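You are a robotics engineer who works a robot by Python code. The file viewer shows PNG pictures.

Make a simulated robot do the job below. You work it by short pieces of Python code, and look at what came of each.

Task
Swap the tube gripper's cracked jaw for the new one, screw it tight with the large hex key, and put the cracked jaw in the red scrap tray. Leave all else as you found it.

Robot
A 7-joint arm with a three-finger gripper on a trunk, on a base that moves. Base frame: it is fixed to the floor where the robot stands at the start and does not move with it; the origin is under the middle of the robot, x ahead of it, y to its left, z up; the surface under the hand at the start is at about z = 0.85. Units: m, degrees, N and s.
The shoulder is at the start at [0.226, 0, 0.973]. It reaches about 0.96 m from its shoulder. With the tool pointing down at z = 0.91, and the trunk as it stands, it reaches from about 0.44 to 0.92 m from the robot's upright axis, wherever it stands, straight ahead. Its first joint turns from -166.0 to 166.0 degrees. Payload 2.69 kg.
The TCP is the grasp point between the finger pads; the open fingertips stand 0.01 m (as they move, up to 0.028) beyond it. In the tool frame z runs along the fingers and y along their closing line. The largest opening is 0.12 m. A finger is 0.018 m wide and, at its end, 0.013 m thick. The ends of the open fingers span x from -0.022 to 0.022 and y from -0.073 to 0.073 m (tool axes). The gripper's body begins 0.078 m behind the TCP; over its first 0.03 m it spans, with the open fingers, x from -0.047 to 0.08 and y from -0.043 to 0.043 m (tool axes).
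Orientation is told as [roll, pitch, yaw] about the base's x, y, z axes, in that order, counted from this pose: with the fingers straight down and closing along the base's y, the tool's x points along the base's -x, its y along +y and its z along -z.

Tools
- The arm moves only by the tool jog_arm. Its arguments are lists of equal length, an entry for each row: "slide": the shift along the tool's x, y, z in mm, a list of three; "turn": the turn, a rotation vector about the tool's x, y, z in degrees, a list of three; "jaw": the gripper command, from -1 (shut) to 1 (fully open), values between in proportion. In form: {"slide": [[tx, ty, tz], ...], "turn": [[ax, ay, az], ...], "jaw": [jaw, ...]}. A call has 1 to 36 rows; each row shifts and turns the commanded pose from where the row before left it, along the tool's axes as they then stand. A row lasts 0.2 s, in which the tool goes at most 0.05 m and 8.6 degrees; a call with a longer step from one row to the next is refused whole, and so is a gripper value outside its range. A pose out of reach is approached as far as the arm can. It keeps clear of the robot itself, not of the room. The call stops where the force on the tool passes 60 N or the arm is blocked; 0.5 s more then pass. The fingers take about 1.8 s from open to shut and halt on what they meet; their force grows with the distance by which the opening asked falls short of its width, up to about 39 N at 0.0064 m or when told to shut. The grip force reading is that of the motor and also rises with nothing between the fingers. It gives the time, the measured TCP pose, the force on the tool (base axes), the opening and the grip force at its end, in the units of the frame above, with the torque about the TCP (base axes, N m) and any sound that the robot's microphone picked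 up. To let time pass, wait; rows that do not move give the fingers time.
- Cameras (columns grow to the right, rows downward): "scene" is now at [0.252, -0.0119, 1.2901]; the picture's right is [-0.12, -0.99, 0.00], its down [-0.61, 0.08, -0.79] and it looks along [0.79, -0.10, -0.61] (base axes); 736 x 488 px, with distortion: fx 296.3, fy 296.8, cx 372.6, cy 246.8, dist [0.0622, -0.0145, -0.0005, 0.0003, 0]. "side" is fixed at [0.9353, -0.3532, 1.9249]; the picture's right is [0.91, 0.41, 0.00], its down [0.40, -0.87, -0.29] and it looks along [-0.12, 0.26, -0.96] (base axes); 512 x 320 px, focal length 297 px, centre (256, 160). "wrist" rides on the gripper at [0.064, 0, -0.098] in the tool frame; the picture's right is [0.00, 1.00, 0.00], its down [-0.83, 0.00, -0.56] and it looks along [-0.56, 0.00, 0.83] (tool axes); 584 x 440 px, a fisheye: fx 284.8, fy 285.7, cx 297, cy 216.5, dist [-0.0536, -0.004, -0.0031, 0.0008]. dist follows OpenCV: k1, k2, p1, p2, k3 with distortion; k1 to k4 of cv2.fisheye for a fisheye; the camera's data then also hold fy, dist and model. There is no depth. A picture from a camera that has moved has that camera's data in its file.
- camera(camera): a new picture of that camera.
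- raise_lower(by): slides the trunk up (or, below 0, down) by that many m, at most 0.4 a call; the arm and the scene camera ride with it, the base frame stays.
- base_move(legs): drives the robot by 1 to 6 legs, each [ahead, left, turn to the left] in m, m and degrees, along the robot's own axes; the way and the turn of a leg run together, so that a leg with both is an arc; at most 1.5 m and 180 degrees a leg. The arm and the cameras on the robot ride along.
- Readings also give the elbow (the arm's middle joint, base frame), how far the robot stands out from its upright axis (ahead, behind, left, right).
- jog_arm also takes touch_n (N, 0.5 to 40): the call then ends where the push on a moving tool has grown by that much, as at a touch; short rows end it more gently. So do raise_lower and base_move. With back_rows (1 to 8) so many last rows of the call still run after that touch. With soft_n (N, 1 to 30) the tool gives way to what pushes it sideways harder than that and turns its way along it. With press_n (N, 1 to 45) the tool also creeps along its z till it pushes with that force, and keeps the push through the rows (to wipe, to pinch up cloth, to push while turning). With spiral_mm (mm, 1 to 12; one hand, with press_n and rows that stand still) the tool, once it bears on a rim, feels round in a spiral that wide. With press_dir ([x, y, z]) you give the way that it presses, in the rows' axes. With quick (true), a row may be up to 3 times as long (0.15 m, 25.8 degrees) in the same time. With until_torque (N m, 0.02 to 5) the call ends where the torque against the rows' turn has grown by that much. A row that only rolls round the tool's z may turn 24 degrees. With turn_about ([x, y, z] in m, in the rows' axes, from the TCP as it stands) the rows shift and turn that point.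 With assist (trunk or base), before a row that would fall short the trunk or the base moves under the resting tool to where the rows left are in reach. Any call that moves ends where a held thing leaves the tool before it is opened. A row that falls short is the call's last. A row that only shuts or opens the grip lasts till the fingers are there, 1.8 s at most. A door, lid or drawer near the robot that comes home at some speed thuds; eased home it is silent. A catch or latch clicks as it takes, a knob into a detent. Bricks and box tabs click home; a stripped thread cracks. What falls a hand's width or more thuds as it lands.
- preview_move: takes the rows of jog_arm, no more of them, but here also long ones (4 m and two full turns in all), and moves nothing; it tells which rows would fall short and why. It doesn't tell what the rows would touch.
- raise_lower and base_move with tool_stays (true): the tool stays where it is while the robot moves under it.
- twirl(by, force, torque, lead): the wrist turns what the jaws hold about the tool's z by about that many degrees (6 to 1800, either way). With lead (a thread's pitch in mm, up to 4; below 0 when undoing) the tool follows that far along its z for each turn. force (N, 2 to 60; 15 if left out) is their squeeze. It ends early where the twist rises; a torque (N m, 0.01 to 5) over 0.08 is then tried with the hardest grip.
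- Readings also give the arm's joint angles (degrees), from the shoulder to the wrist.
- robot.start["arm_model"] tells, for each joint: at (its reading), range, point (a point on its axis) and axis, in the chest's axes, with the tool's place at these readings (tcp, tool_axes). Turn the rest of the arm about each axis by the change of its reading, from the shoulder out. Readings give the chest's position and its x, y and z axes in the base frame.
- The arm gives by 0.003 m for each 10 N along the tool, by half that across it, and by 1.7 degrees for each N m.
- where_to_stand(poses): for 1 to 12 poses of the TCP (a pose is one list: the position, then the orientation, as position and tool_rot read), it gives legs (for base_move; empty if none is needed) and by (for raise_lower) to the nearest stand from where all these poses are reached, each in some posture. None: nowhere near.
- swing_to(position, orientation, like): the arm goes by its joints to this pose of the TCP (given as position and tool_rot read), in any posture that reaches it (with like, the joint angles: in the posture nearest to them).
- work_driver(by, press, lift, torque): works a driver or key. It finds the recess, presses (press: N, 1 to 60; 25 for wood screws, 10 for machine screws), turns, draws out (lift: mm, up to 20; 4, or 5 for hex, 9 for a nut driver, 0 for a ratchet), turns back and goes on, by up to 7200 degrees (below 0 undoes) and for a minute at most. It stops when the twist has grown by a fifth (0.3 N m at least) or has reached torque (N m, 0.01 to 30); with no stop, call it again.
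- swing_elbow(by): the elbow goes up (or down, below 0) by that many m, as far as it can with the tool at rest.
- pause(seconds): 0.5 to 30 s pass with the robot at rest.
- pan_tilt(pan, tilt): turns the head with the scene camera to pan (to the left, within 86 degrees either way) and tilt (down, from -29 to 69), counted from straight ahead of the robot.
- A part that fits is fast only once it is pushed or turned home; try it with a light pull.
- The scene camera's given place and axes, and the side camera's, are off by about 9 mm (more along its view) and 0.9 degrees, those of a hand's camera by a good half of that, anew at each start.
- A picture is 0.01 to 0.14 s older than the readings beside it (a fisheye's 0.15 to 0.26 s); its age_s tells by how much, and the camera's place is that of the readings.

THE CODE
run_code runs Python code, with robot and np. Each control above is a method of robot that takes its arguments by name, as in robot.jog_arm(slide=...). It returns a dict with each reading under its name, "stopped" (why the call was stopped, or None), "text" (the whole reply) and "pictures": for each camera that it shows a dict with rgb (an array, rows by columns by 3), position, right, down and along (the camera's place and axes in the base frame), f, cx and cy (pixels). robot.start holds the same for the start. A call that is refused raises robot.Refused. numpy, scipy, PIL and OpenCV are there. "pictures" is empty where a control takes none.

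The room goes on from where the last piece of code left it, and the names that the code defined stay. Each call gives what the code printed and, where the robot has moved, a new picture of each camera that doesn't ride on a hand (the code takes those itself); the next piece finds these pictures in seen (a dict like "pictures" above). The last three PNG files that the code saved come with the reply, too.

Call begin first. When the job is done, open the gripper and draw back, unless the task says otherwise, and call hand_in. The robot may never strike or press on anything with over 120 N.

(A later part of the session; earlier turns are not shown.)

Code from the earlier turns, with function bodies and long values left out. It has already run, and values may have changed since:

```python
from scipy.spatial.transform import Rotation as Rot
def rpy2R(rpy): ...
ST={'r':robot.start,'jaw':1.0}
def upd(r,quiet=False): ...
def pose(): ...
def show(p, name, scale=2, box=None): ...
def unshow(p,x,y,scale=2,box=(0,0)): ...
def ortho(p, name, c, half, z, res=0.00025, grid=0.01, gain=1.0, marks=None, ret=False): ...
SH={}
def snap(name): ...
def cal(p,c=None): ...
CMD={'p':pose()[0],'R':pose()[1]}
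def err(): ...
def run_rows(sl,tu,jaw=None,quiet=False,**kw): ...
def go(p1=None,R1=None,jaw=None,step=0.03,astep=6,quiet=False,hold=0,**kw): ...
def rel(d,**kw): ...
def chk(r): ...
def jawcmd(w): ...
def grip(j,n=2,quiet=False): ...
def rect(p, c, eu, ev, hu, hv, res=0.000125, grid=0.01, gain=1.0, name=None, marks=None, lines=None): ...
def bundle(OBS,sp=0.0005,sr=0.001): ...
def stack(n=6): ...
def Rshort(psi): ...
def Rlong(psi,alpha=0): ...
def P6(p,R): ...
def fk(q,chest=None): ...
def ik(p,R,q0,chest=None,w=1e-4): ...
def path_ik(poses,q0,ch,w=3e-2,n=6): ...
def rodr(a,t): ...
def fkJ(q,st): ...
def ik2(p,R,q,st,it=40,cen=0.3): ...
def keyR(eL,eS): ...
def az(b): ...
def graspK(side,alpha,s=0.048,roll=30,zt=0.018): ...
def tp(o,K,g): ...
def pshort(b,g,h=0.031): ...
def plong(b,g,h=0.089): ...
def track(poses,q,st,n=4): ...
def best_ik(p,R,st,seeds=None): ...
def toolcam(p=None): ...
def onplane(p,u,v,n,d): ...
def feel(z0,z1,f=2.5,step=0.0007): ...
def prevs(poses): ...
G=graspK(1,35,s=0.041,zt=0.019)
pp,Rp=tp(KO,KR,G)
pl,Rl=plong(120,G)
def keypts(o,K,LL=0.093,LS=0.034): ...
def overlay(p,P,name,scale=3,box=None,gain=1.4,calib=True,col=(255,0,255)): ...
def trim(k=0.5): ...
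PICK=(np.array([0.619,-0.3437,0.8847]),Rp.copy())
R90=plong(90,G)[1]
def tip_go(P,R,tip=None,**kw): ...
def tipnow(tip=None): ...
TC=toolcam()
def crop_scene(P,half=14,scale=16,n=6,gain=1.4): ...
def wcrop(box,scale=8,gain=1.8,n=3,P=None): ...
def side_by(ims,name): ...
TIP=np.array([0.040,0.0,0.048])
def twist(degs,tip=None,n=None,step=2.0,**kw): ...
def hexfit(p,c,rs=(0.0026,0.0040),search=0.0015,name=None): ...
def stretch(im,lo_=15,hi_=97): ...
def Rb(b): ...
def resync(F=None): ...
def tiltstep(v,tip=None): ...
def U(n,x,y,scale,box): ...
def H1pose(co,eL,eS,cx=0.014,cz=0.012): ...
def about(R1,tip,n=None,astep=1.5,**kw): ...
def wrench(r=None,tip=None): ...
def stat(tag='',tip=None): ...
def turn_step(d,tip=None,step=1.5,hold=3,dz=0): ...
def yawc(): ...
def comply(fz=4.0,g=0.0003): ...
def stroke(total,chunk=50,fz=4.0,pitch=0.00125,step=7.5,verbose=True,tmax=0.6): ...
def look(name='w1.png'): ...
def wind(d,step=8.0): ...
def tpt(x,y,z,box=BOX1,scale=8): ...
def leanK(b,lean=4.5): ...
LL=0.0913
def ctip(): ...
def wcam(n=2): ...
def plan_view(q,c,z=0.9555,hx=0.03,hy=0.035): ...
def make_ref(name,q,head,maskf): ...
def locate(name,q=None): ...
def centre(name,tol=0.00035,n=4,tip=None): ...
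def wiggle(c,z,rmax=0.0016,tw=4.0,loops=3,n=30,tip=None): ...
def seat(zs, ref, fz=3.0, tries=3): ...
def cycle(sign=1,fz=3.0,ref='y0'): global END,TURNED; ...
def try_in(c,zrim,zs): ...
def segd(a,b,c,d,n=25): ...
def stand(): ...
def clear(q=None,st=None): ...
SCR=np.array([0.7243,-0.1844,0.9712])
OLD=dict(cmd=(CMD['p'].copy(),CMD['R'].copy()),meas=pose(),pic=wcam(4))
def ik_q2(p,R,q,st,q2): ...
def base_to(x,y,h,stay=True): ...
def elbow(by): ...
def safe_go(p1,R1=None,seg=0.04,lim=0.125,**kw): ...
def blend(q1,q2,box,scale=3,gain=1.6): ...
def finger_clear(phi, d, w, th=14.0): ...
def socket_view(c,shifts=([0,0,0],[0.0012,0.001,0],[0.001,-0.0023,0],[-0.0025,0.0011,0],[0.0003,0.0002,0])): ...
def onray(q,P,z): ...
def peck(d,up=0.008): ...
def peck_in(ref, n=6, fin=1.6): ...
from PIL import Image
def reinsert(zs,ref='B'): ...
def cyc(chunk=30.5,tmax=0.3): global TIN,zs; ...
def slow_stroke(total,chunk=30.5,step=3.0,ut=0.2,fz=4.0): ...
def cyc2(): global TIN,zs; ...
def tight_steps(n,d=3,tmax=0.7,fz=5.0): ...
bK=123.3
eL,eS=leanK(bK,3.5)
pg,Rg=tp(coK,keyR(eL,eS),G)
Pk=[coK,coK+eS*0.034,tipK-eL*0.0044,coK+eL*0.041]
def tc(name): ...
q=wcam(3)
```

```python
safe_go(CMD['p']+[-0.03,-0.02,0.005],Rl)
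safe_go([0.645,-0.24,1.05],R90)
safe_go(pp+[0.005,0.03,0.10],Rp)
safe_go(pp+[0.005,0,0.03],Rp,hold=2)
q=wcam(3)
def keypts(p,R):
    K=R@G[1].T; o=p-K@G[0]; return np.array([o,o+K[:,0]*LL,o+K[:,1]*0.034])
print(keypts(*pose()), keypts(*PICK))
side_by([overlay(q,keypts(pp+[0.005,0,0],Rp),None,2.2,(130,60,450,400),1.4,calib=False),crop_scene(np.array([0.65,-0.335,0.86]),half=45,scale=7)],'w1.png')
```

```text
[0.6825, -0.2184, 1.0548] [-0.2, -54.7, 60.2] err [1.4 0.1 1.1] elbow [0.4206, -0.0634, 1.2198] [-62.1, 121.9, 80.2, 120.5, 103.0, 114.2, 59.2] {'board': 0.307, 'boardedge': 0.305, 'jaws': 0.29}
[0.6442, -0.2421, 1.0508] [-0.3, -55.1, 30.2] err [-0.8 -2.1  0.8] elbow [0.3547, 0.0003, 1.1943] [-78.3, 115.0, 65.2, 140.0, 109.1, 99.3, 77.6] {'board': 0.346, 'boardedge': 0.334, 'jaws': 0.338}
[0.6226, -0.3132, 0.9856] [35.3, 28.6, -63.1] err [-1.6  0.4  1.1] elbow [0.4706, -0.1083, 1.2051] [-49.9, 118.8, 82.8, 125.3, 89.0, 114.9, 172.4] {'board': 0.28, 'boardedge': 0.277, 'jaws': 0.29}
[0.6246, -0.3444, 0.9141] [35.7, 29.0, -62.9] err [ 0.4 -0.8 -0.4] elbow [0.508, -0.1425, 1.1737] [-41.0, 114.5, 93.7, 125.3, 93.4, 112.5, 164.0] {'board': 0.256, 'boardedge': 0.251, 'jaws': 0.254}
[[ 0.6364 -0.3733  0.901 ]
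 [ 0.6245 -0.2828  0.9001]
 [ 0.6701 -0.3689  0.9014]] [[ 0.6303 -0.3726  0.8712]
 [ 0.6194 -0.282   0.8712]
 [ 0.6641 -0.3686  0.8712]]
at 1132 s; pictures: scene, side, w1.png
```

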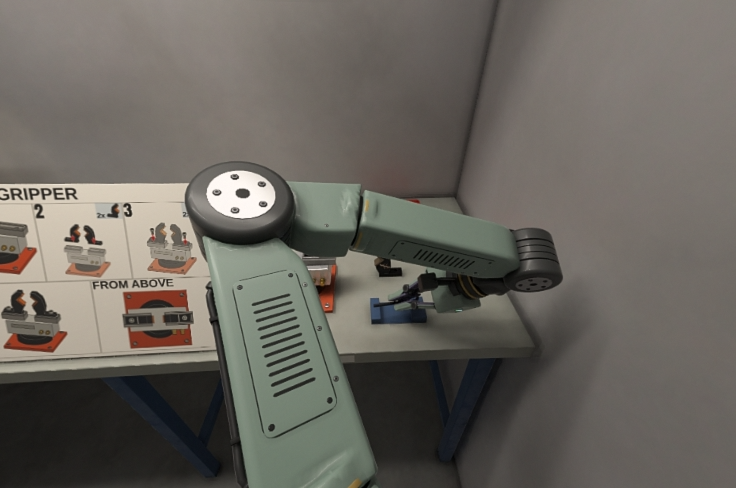

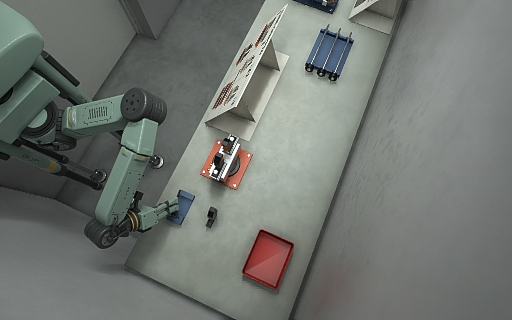

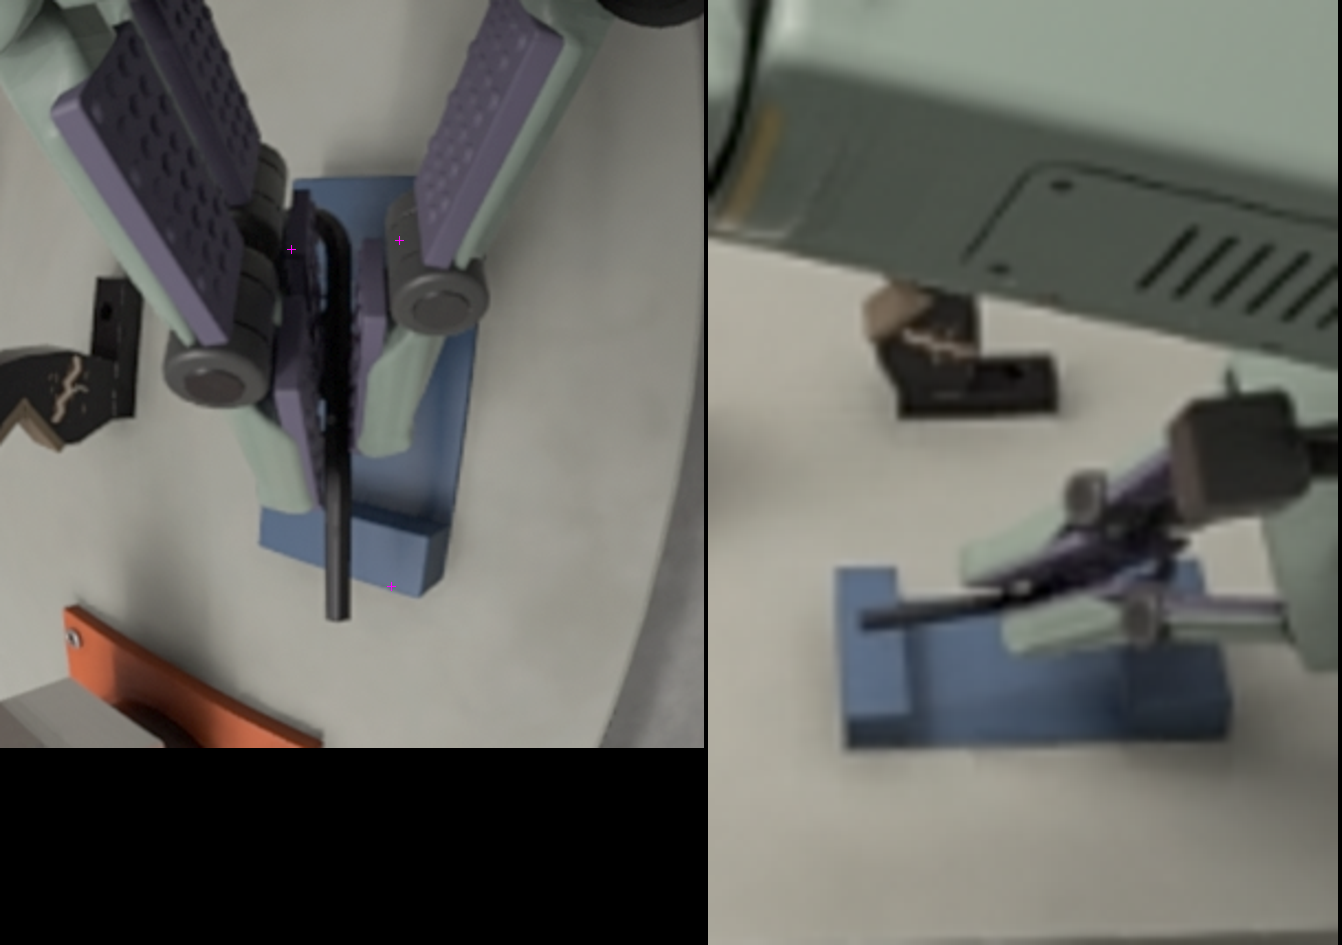

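```python
Kp=keyR(az(94),az(4)); 
print(keyR(az(96.9),az(6.9))@G[1]-Rp)
K0=Rp@G[1].T; Kp=Rot.from_euler('z',-3,degrees=True).as_matrix()@K0
pf,Rf=tp(np.array([0.6355,-0.3735,0.8712]),Kp,G)
chk(go(pf+[0,0,0.010],Rf,step=0.006,hold=3)); print(keypts(*pose()))
q=wcam(3); a=overlay(q,keypts(pf,Rf),None,2.2,(180,60,400,400),1.4,calib=False)
r=go(pf+[0,0,-0.003],Rf,step=0.001,hold=2,touch_n=2.5); print(keypts(*pose()))
q=wcam(3)
side_by([a,overlay(q,None,None,2.2,(180,60,400,400),1.4,calib=False),crop_scene(np.array([0.65,-0.335,0.85]),half=35,scale=7)],'w1.png')
```

```text
[[0. 0. 0.]
 [0. 0. 0.]
 [0. 0. 0.]]
t 1133.3 pos [0.6269, -0.3467, 0.8956] rot [35.5, 28.4, -65.9] F [-0.1, 0.7, 0.2] T [0.0, -0.02, 0.04] w 0.0065 g 38.7  
    err [ 1.2 -2.7  0.9] [-1.15 -0.81  0.75] elbow [0.5122, -0.1393, 1.1687] q [-40.9, 113.3, 95.8, 127.0, 96.8, 110.2, 164.7]
[[ 0.6373 -0.3763  0.8829]
 [ 0.6299 -0.2854  0.8809]
 [ 0.6712 -0.3736  0.8833]]
t 1135.9 pos [0.6272, -0.3448, 0.8876] rot [35.5, 28.6, -66.0] F [0.1, 0.1, 0.7] T [0.07, -0.03, -0.02] w 0.0065 g 38.4 STOP: stopped in row 10: the force on the tool changed by as much as was asked; the commanded pose now lies on the row's line, as far along as the tool got
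    err [0. 0. 0.] [0. 0. 0.] elbow [0.5114, -0.1379, 1.1609] q [-40.7, 112.0, 96.8, 127.1, 98.2, 110.4, 164.2]
[[ 0.6375 -0.3744  0.8748]
 [ 0.6303 -0.2834  0.8731]
 [ 0.6714 -0.3717  0.8751]]
at 1136 s; pictures: scene, side, w1.png
```

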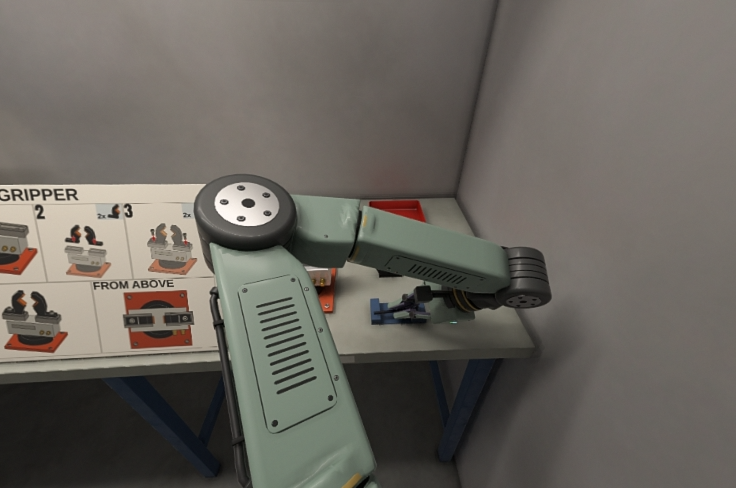

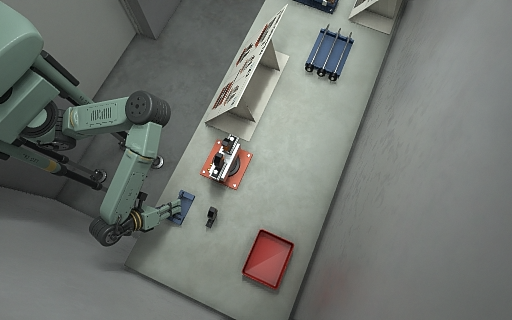

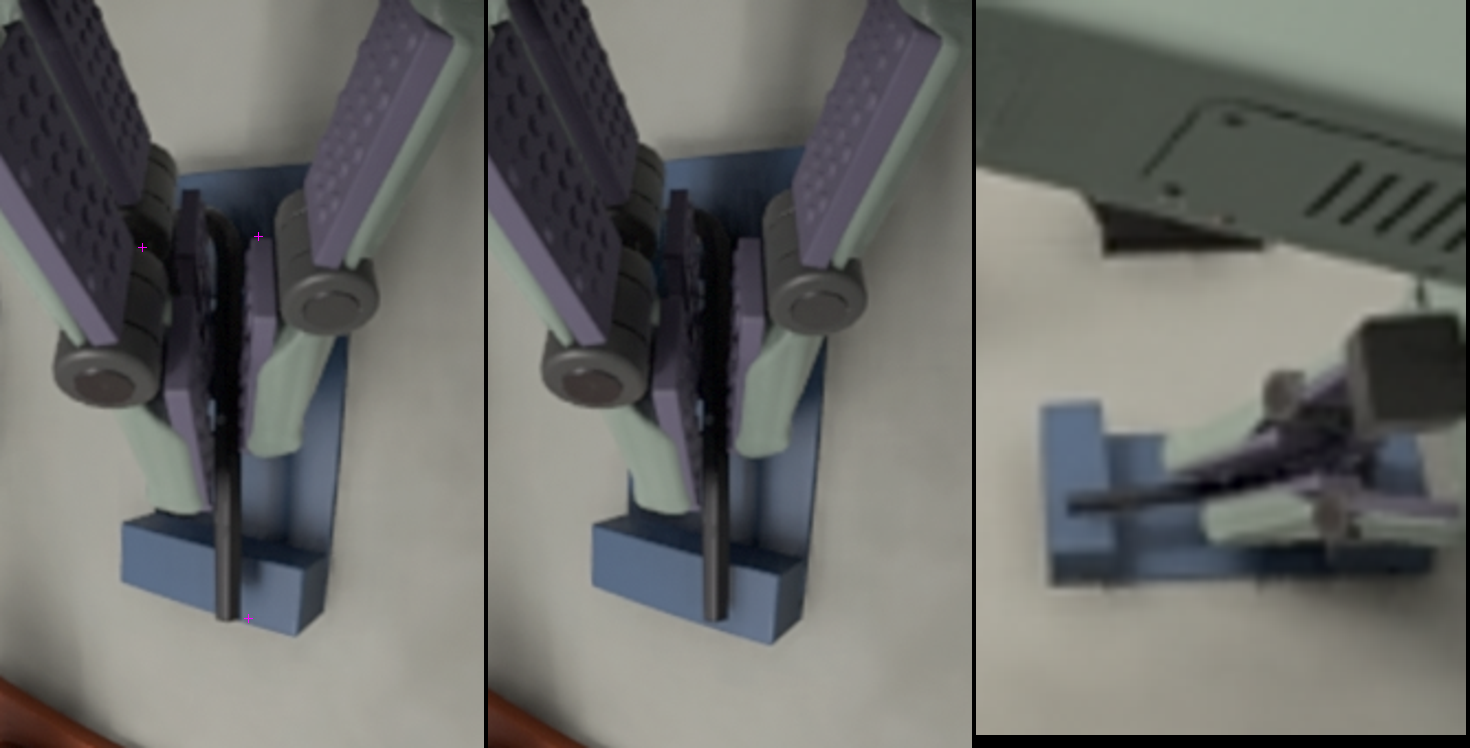

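```python
grip(jawcmd(0.0125),3); 
q=wcam(3); a=overlay(q,None,None,2.2,(180,60,400,400),1.4,calib=False)
chk(go(CMD['p']-CMD['R'][:,2]*0.02,step=0.003,hold=1)); 
q=wcam(3); b_=overlay(q,None,None,2.2,(180,60,400,400),1.4,calib=False)
chk(go(CMD['p']-CMD['R'][:,2]*0.02+[0,0,0.03],step=0.01,hold=2)); 
q=wcam(3)
side_by([a,b_,overlay(q,None,None,2.2,(180,60,400,400),1.4,calib=False)],'w1.png')
```

```text
t 1136.8 pos [0.6272, -0.3452, 0.8874] rot [35.5, 28.6, -66.0] F [0.4, 0.8, 0.5] T [-0.01, -0.01, 0.02] w 0.012 g 0.1  
t 1138.7 pos [0.619, -0.358, 0.9014] rot [35.5, 28.6, -66.0] F [-0.1, 0.4, -0.3] T [-0.03, -0.02, 0.03] w 0.012 g 0.0  
    err [-0.8 -1.4 -0.5] [0. 0. 0.] elbow [0.5155, -0.1488, 1.1659] q [-39.2, 113.0, 94.8, 126.9, 95.3, 111.9, 163.2]
t 1140.2 pos [0.6116, -0.3692, 0.9469] rot [35.5, 28.6, -66.0] F [-0.5, -0.6, -1.0] T [0.01, 0.01, 0.0] w 0.012 g 0.0  
    err [-0.7 -0.7  0.7] [0. 0. 0.] elbow [0.5078, -0.1541, 1.1893] q [-38.9, 116.5, 89.0, 125.4, 89.7, 114.5, 164.9]
at 1140 s; pictures: scene, side, w1.png
```

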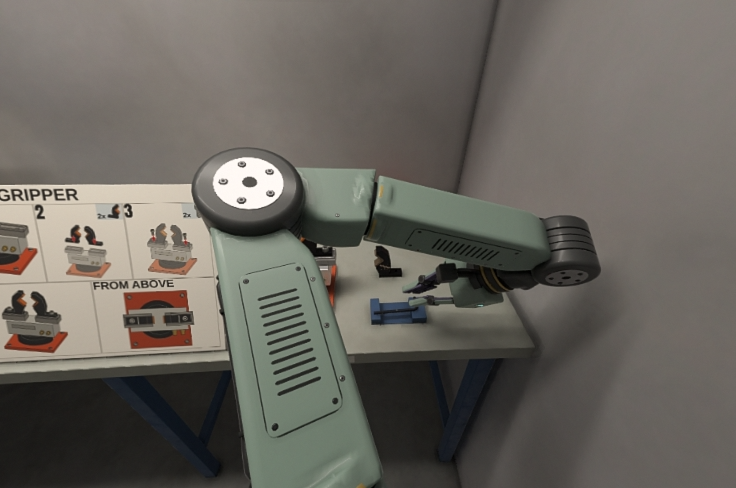

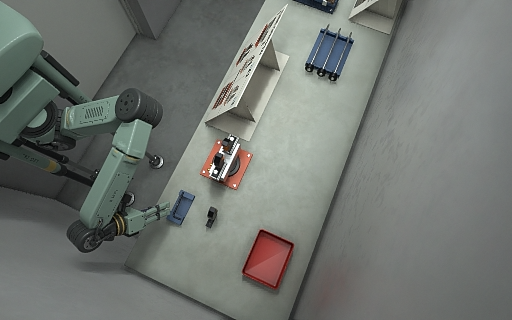

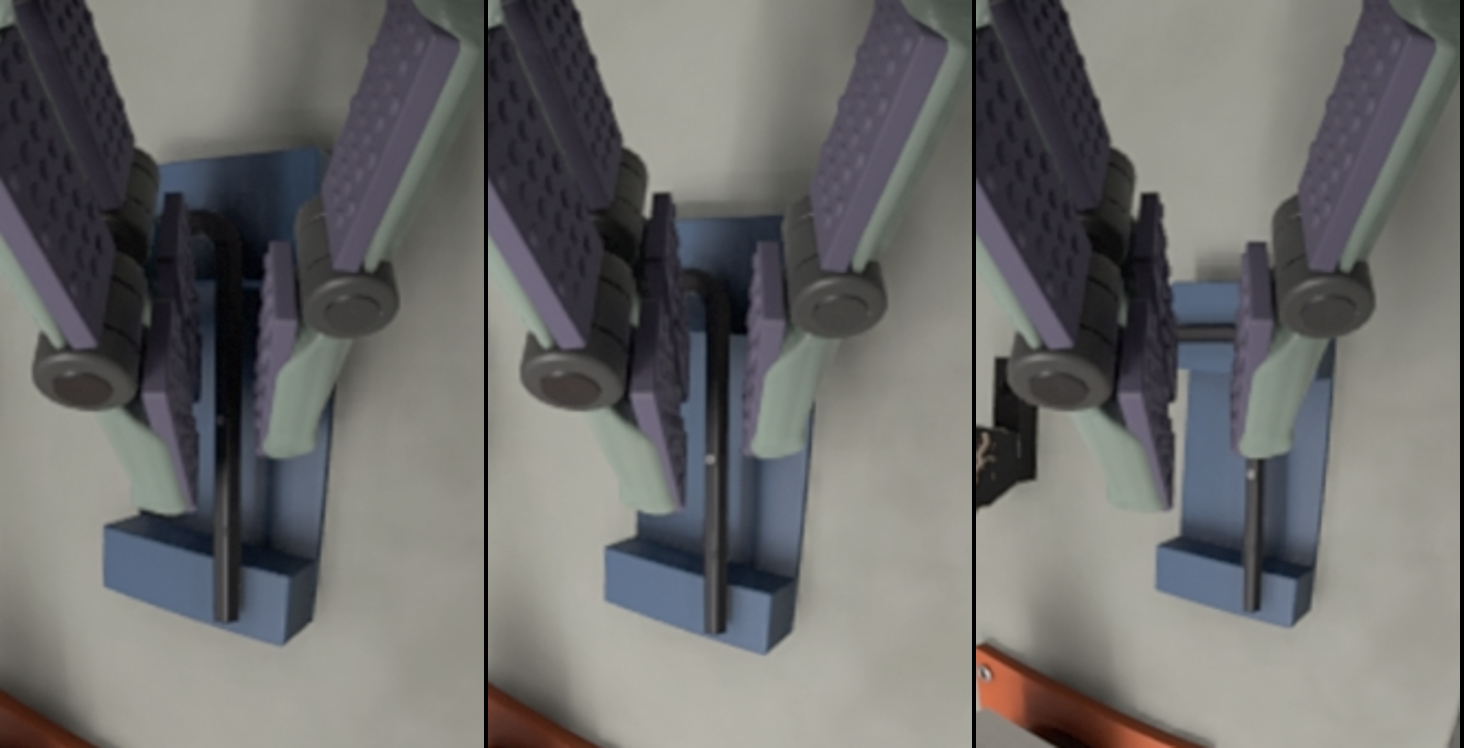

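```python
prevs([(np.array([0.66,-0.35,1.0]),rpy2R([15,12,-25])),(np.array([0.72,-0.33,1.03]),rpy2R([0,0,20])),(np.array([0.7654,-0.3098,1.02]),OLD['cmd'][1]),OLD['cmd']])
safe_go([0.66,-0.35,1.0],rpy2R([15,12,-25]))
safe_go([0.72,-0.33,1.03],rpy2R([0,0,20]))
safe_go([0.7654,-0.3098,1.02],OLD['cmd'][1],jaw=jawcmd(0.04),hold=1)
q=wcam(3); Image.fromarray(overlay(q,None,None,2,None,1.3,calib=False)).save('w1.png')
```

```text
every row is in reach
[0.6596, -0.3512, 0.9995] [15.3, 12.4, -25.0] err [-0.4 -1.2 -0.5] elbow [0.4967, -0.1192, 1.1777] [-45.3, 113.2, 80.9, 98.4, 70.0, 114.0, 143.0] {'board': 0.255, 'boardedge': 0.249, 'jaws': 0.245}
[0.7196, -0.3303, 1.0305] [0.2, 0.2, 20.4] err [-0.4 -0.3  0.5] elbow [0.4709, -0.0803, 1.1767] [-52.8, 113.0, 77.3, 89.2, 66.6, 102.3, 109.3] {'board': 0.245, 'boardedge': 0.245, 'jaws': 0.237}
[0.7657, -0.3115, 1.0215] [0.1, -0.1, 90.8] err [ 0.3 -1.7  1.5] elbow [0.4784, -0.1017, 1.1889] [-49.7, 116.0, 85.7, 79.3, 65.0, 98.6, 47.8] {'board': 0.24, 'boardedge': 0.24, 'jaws': 0.224}
at 1151 s; pictures: scene, side, w1.png
```

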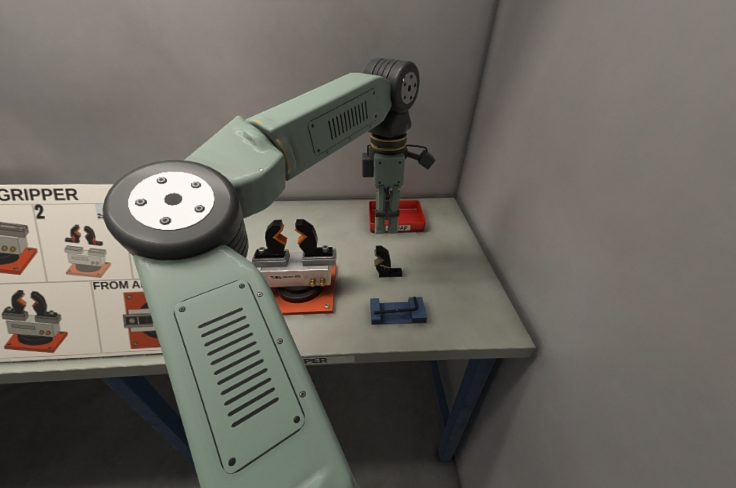

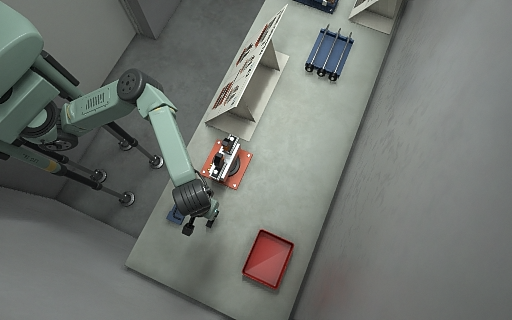

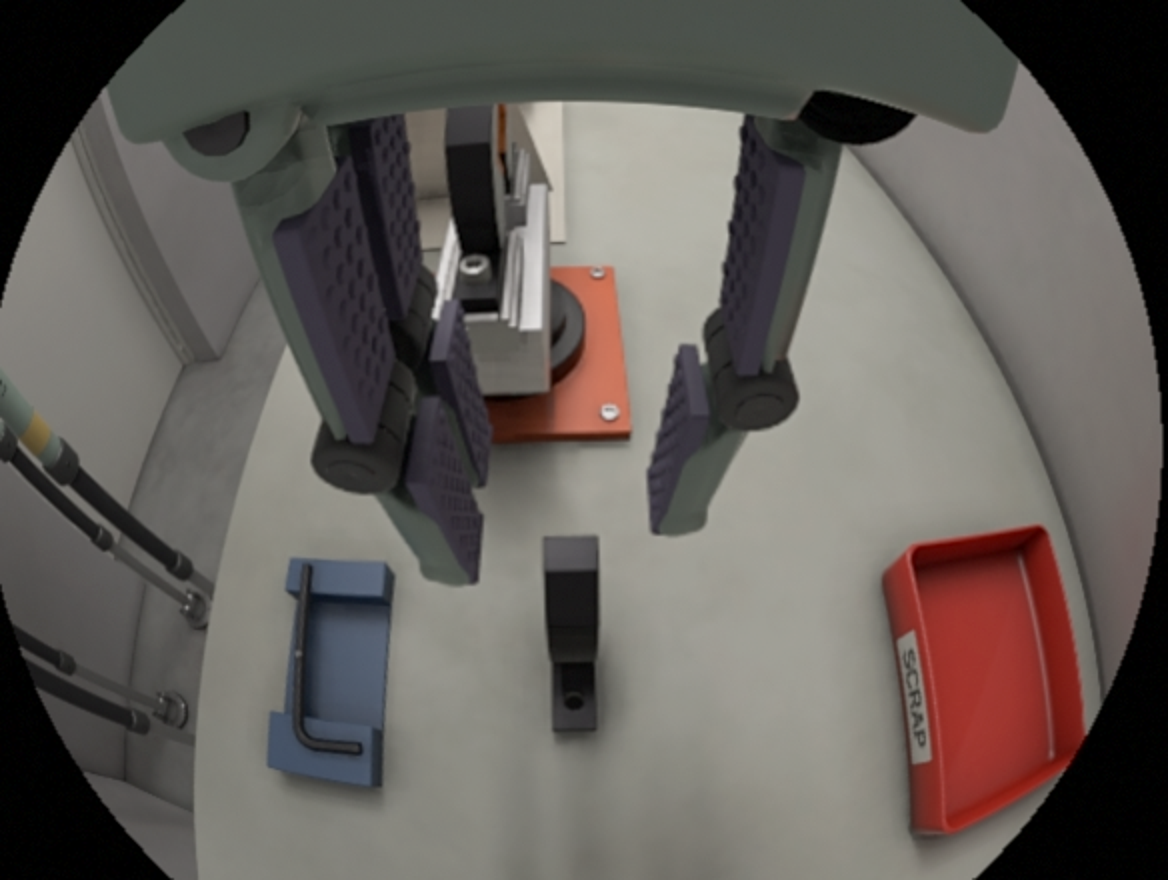

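```python
QT=q
rect(q,[0.99,-0.36,0.88],[0,-1,0],[1,0,0],0.13,0.11,res=0.0003,grid=0.02,name='tray.png')
chk(go(OLD['cmd'][0]+[0,0,0.04],OLD['cmd'][1],step=0.015,hold=1,quiet=True))
r=go(OLD['cmd'][0],OLD['cmd'][1],step=0.004,hold=3,touch_n=4)
q=wcam(3); o=dict(TC); o['rgb']=OLD['open']['rgb']
side_by([overlay(q,None,None,2.2,(160,100,420,400),1.4,calib=False),overlay(o,None,None,2.2,(160,100,420,400),1.4,calib=False)],'w1.png')
```

```text
t 1155.4 pos [0.7647, -0.3124, 0.9215] rot [0.0, -0.1, 90.8] F [0.0, 0.1, -0.3] T [0.01, -0.01, -0.01] w 0.0399 g 0.0  
    err [-0.7 -2.6  0.7] [ 0.2 -0.2 -0. ] elbow [0.4884, -0.0817, 1.1477] q [-51.4, 109.1, 90.9, 87.6, 71.0, 90.0, 44.3]
at 1155 s; pictures: scene, side, tray.png, w1.png
```

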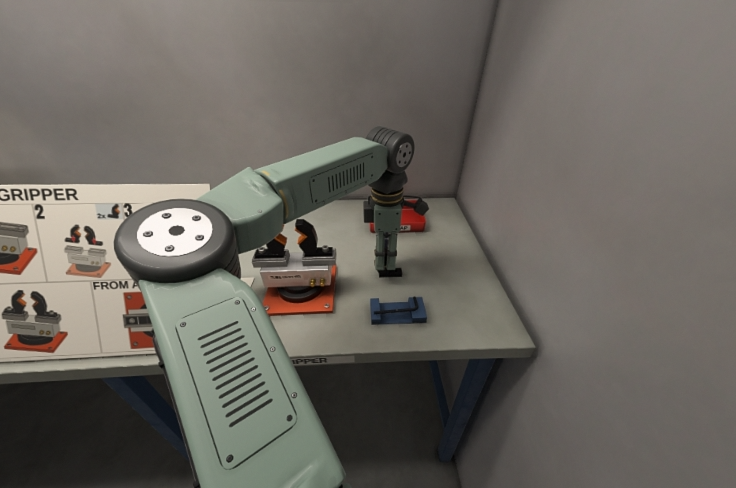

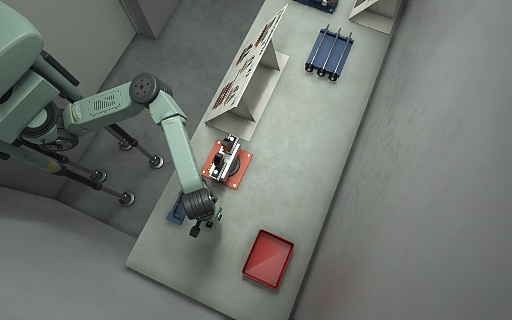

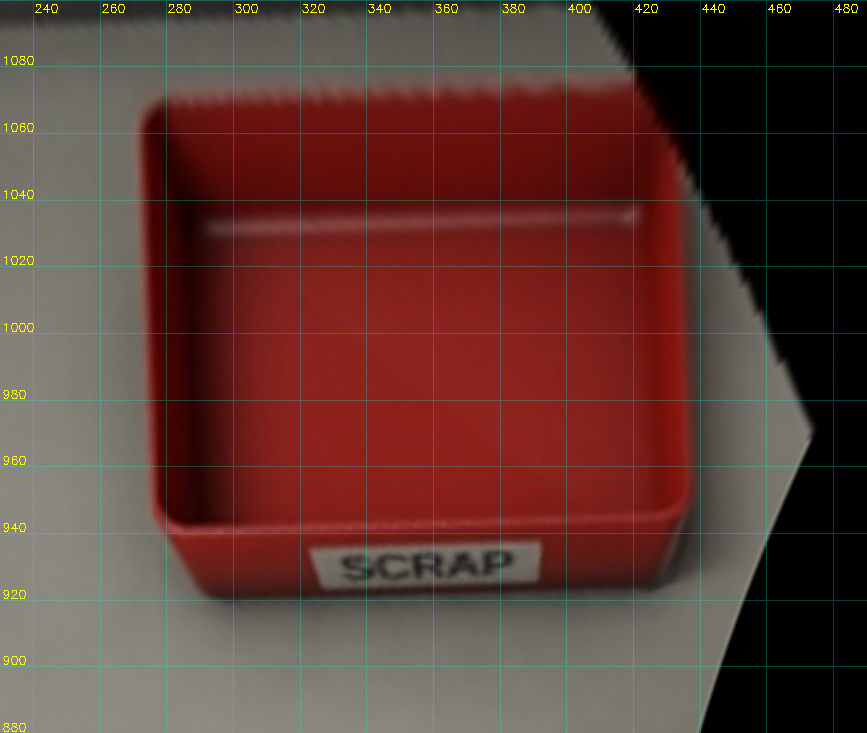

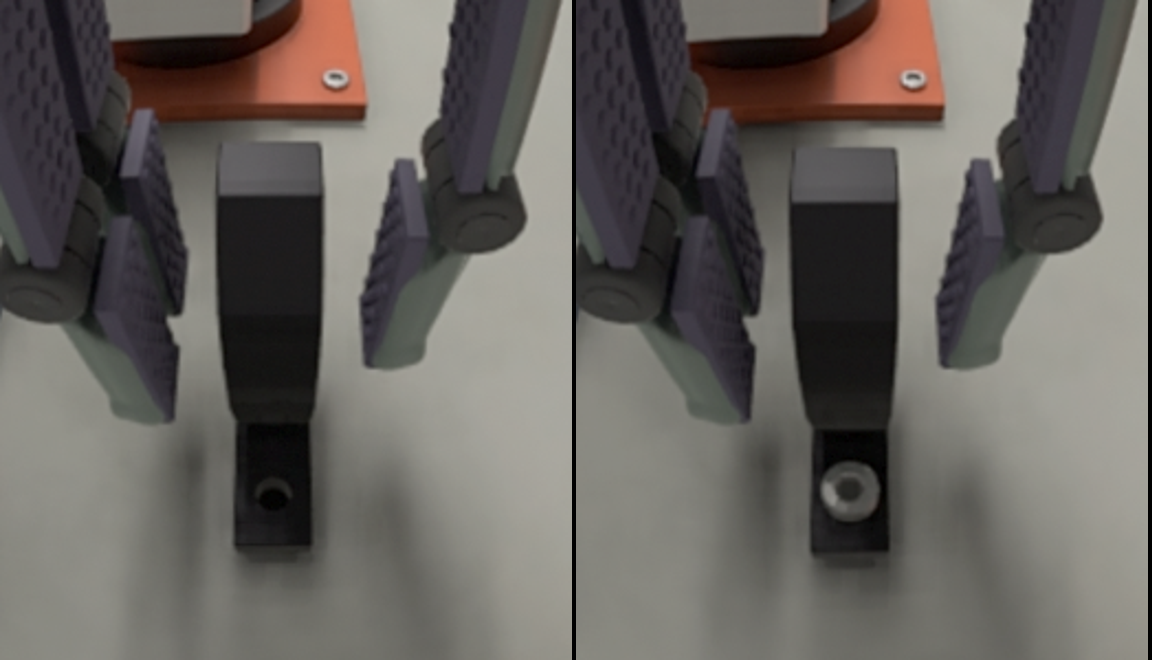

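```python
rel([0,0.001,0],hold=1,quiet=True)
grip(jawcmd(0.024),2); grip(-1,3)
chk(rel([0,0,0.01],step=0.003,hold=2)); chk(rel([0,0,0.07],step=0.015,hold=2))
q=wcam(3); o=dict(TC); o['rgb']=OLD['pic']['rgb']
side_by([overlay(q,None,None,2.2,(160,100,420,400),1.4,calib=False),overlay(o,None,None,2.2,(160,100,420,400),1.4,calib=False)],'w1.png')
q0=np.array(ST['r']['joint angles'])
for st in [(0.13,-0.27,-20,1.03),(0.15,-0.27,-15,1.03),(0.15,-0.27,-20,1.03),(0.17,-0.27,-20,1.03),(0.19,-0.27,-20,1.03)]:
    print(st)
    for p in ([0.90,-0.34,1.0],[1.0,-0.34,1.0],[1.0,-0.34,0.925]):
        qq,e,ps=ik2(np.array(p),rpy2R([0,0,91]),q0,st,it=50); print('   ',p,qq.round(0),round(e,4),ps[3].round(2),clear(qq,st))
```

```text
t 1156.7 pos [0.7638, -0.3102, 0.9217] rot [0.0, -0.1, 90.8] F [0.1, -0.3, 0.8] T [0.01, -0.01, 0.01] w 0.0239 g 0.2  
t 1157.9 pos [0.7639, -0.3101, 0.9218] rot [0.0, -0.1, 90.8] F [0.5, 0.1, -0.4] T [-0.01, -0.03, -0.01] w 0.02 g 39.0  
t 1159.2 pos [0.7676, -0.3109, 0.9315] rot [0.3, 0.0, 90.9] F [-0.1, 0.2, -3.8] T [0.02, 0.03, 0.01] w 0.02 g 39.0  
    err [ 2.2 -2.1  0.7] [0.1 0.1 0.1] elbow [0.4874, -0.0838, 1.1503] q [-51.3, 109.7, 90.3, 86.7, 70.3, 91.0, 44.8]
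t 1160.7 pos [0.7654, -0.3101, 1.002] rot [0.3, 0.0, 90.9] F [-0.9, 0.2, -3.0] T [0.02, -0.02, -0.01] w 0.02 g 39.1  
    err [ 0.  -1.3  1.2] [0.1 0.1 0.1] elbow [0.4826, -0.0969, 1.1812] q [-50.2, 114.3, 86.3, 81.1, 66.4, 97.3, 47.2]
(0.13, -0.27, -20, 1.03)
    [0.9, -0.34, 1.0] [-63. 111.  83.  80.  70. 100.  50.] 0.0 [ 0.61 -0.14  1.16] {'board': 0.178, 'boardedge': 0.177, 'jaws': 0.156}
    [1.0, -0.34, 1.0] [-44. 111.  95.  45.  72. 101.  67.] 0.0 [ 0.66 -0.24  1.15] {'board': 0.243, 'boardedge': 0.243, 'jaws': 0.162}
    [1.0, -0.34, 0.925] [-48. 105.  95.  54.  75.  95.  63.] 0.0 [ 0.66 -0.21  1.12] {'board': 0.214, 'boardedge': 0.213, 'jaws': 0.12}
(0.15, -0.27, -15, 1.03)
    [0.9, -0.34, 1.0] [-60. 111.  81.  86.  70. 100.  44.] 0.0 [ 0.63 -0.12  1.16] {'board': 0.147, 'boardedge': 0.147, 'jaws': 0.149}
    [1.0, -0.34, 1.0] [-44. 111.  91.  56.  72. 101.  60.] 0.0 [ 0.68 -0.2   1.16] {'board': 0.199, 'boardedge': 0.199, 'jaws': 0.14}
    [1.0, -0.34, 0.925] [-47. 105.  93.  64.  75.  94.  56.] 0.0 [ 0.68 -0.18  1.12] {'board': 0.174, 'boardedge': 0.174, 'jaws': 0.101}
(0.15, -0.27, -20, 1.03)
    [0.9, -0.34, 1.0] [-66. 111.  81.  85.  70. 100.  47.] 0.0 [ 0.62 -0.13  1.16] {'board': 0.162, 'boardedge': 0.162, 'jaws': 0.152}
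    [1.0, -0.34, 1.0] [-49. 111.  92.  54.  72. 101.  62.] 0.0 [ 0.67 -0.21  1.16] {'board': 0.216, 'boardedge': 0.216, 'jaws': 0.148}
    [1.0, -0.34, 0.925] [-52. 105.  93.  62.  75.  94.  59.] 0.0 [ 0.67 -0.19  1.12] {'board': 0.19, 'boardedge': 0.19, 'jaws': 0.108}
(0.17, -0.27, -20, 1.03)
    [0.9, -0.34, 1.0] [-69. 111.  80.  90.  69. 100.  45.] 0.0 [ 0.62 -0.12  1.16] {'board': 0.148, 'boardedge': 0.148, 'jaws': 0.15}
    [1.0, -0.34, 1.0] [-53. 111.  89.  62.  72. 100.  59.] 0.0 [ 0.68 -0.19  1.16] {'board': 0.194, 'boardedge': 0.194, 'jaws': 0.138}
    [1.0, -0.34, 0.925] [-56. 105.  92.  69.  75.  94.  56.] 0.0 [ 0.68 -0.17  1.12] {'board': 0.17, 'boardedge': 0.17, 'jaws': 0.1}
(0.19, -0.27, -20, 1.03)
    [0.9, -0.34, 1.0] [-72. 111.  78.  94.  68.  99.  42.] 0.0 [ 0.63 -0.11  1.16] {'board': 0.135, 'boardedge': 0.135, 'jaws': 0.148}
    [1.0, -0.34, 1.0] [-57. 111.  87.  68.  71. 100.  55.] 0.0 [ 0.69 -0.17  1.16] {'board': 0.175, 'boardedge': 0.175, 'jaws': 0.132}
    [1.0, -0.34, 0.925] [-59. 106.  90.  75.  75.  94.  53.] 0.0 [ 0.69 -0.16  1.13] {'board': 0.152, 'boardedge': 0.152, 'jaws': 0.096}
at 1161 s; pictures: scene, side, w1.png
```

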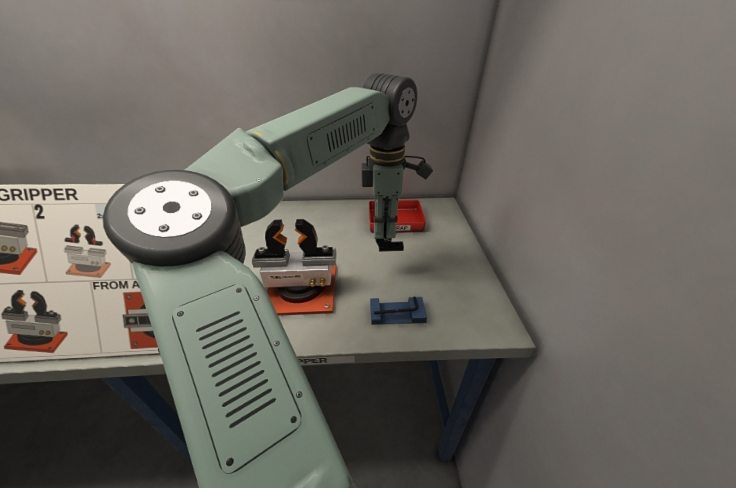

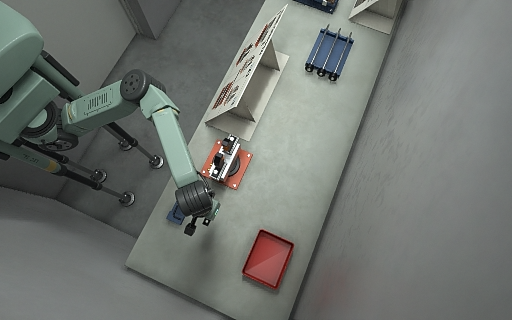

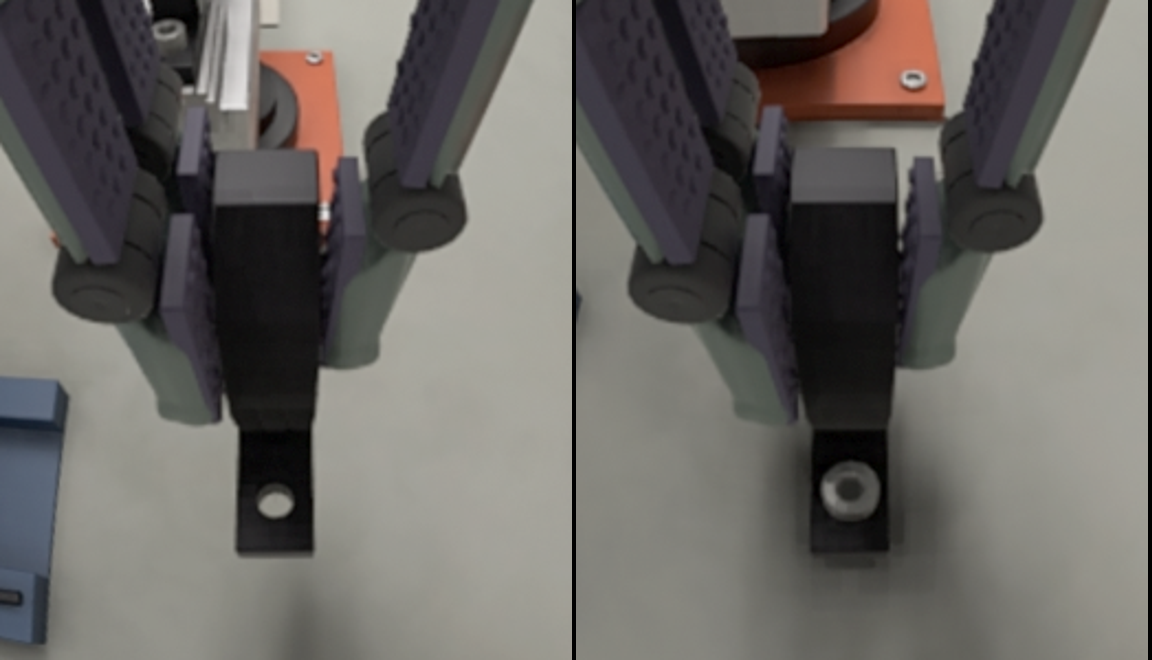

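```python
safe_go([0.85,-0.335,1.02],rpy2R([0,0,91]),step=0.015)
base_to(0.13,-0.265,-20)
elbow(0.04)
prevs([(np.array([0.995,-0.342,1.01]),rpy2R([0,0,91])),(np.array([0.995,-0.342,0.92]),rpy2R([0,0,91]))])
```

```text
[0.8504, -0.3375, 1.0197] [0.2, -0.3, 90.9] err [ 0.4 -2.5 -0.3] elbow [0.5336, -0.1927, 1.1652] [-31.5, 112.6, 92.0, 51.1, 70.9, 102.8, 59.0] {'board': 0.257, 'boardedge': 0.257, 'jaws': 0.206}
t 1169.2 pos [0.8517, -0.3337, 1.0197] rot [0.2, -0.4, 90.9] F [0.0, 0.4, -4.0] T [0.0, -0.01, 0.0] w 0.02 g 39.2  
    [-70.4, 115.1, 80.4, 90.8, 64.5, 98.7, 44.9] [0.1303, -0.2596, -19.6] [0.5737, -0.1099, 1.1871] head pan, tilt: [7.9, 38.1] {'board': 0.184, 'boardedge': 0.184, 'jaws': 0.188}
   elbow [0.5657, -0.1188, 1.2146] [-71.2, 120.1, 85.1, 90.9, 59.8, 94.1, 47.3] {'board': 0.205, 'boardedge': 0.205, 'jaws': 0.207}
every row is in reach
at 1170 s; pictures: scene, side
```

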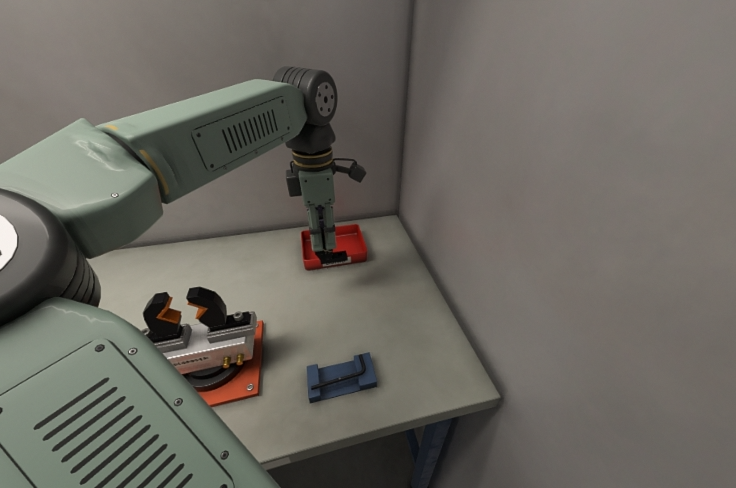

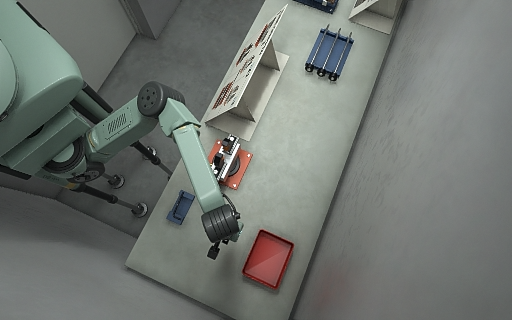

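```python
safe_go([0.995,-0.342,1.0],rpy2R([0,0,91]),step=0.015,lim=0.15,hold=0)
upd(robot.pause(seconds=0.5))
q=wcam(3)
foot=[[0.995+sx*0.01,-0.342+dy,0.853] for sx in (-1,1) for dy in (0.012,-0.046)]
side_by([overlay(q,foot,None,2,(100,60,480,440),1.3,calib=False),rect(q,[0.995,-0.355,0.88],[0,-1,0],[1,0,0],0.11,0.10,res=0.0003,grid=0.02)],'w1.png')
```

```text
[0.9937, -0.3416, 0.9997] [0.1, -0.1, 90.9] err [-1.3  0.4 -0.3] elbow [0.6632, -0.2202, 1.1535] [-45.9, 110.3, 92.2, 50.4, 72.9, 101.3, 63.6] {'board': 0.221, 'boardedge': 0.221, 'jaws': 0.151}
t 1174.9 pos [0.9938, -0.3414, 0.9999] rot [0.0, -0.1, 90.9] F [0.0, 0.1, -4.9] T [0.03, 0.03, -0.05] w 0.02 g 38.7
at 1175 s; pictures: scene, side, w1.png
```

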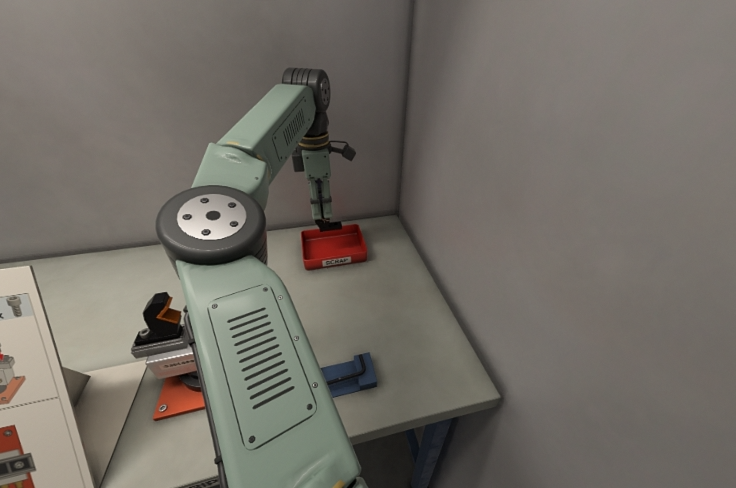

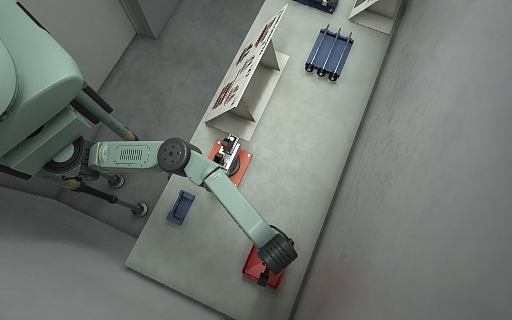

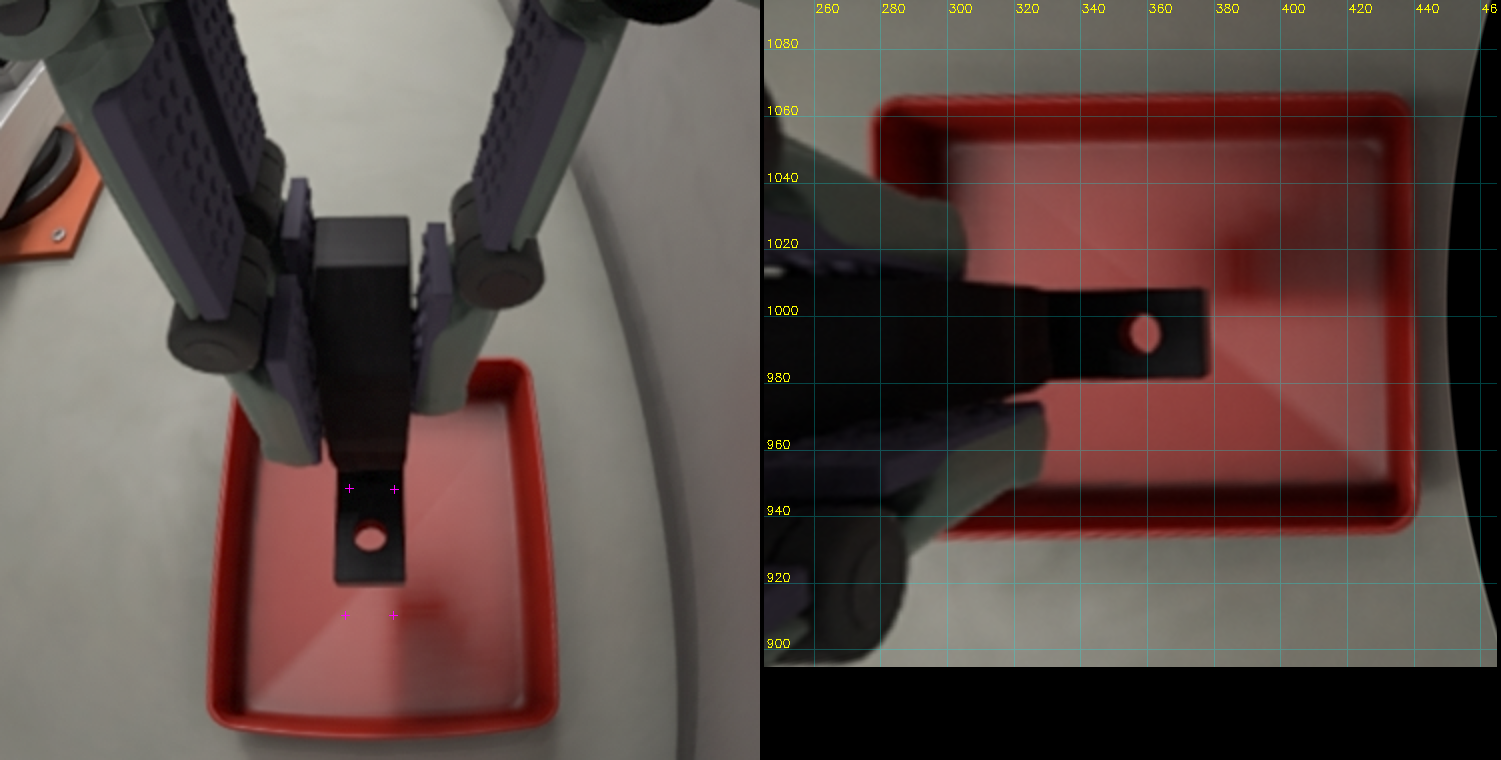

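```python
elbow(0.04)
safe_go([0.999,-0.344,0.965],rpy2R([0,0,91]),step=0.01,lim=0.15,seg=0.02)
safe_go([0.999,-0.344,0.935],rpy2R([0,0,91]),step=0.008,lim=0.15,seg=0.02)
r=go([0.999,-0.344,0.917],step=0.001,hold=1,touch_n=4); print(clear())
r=upd(robot.pause(seconds=0.6)); print(r.get('mean force'))
q=wcam(3)
side_by([overlay(q,None,None,2,(100,60,480,440),1.3,calib=False),crop_scene(np.array([1.0,-0.355,0.87]),half=40,scale=6)],'w1.png')
```

```text
elbow [0.6504, -0.234, 1.1939] [-44.0, 118.7, 111.2, 50.3, 55.1, 93.7, 67.4] {'board': 0.247, 'boardedge': 0.247, 'jaws': 0.191}
[0.9979, -0.3436, 0.9642] [0.0, -0.1, 90.9] err [-1.1  0.4 -0.8] elbow [0.6596, -0.2235, 1.1679] [-45.7, 114.1, 106.4, 53.2, 61.3, 92.3, 64.8] {'board': 0.227, 'boardedge': 0.227, 'jaws': 0.163}
   elbow [0.6526, -0.2304, 1.1808] [-43.9, 117.6, 119.3, 55.9, 51.0, 84.4, 66.8] {'board': 0.24, 'boardedge': 0.24, 'jaws': 0.175}
[0.9991, -0.3439, 0.9339] [0.0, -0.1, 90.9] err [ 0.1  0.1 -1.1] elbow [0.6526, -0.2304, 1.1808] [-43.9, 117.6, 119.3, 55.9, 51.0, 84.4, 66.8] {'board': 0.24, 'boardedge': 0.24, 'jaws': 0.175}
t 1183.1 pos [0.9982, -0.3442, 0.9263] rot [0.1, -0.1, 90.9] F [-0.2, -0.2, -2.5] T [-0.01, 0.07, 0.01] w 0.02 g 38.8 STOP: stopped in row 12: the force on the tool changed by as much as was asked; the commanded pose now lies on the row's line, as far along as the tool got
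    err [-0.  -0.  -0.7] [0. 0. 0.] elbow [0.6599, -0.2188, 1.1559] q [-46.5, 112.6, 109.0, 56.6, 61.0, 87.9, 63.6]
{'board': 0.218, 'boardedge': 0.218, 'jaws': 0.148}
t 1183.7 pos [0.9982, -0.3442, 0.9263] rot [0.1, -0.1, 90.9] F [-1.0, 0.8, -1.7] T [0.01, 0.02, 0.0] w 0.02 g 39.1  
[-0.23, 0.22, -2.5]
at 1184 s; pictures: scene, side, w1.png
```

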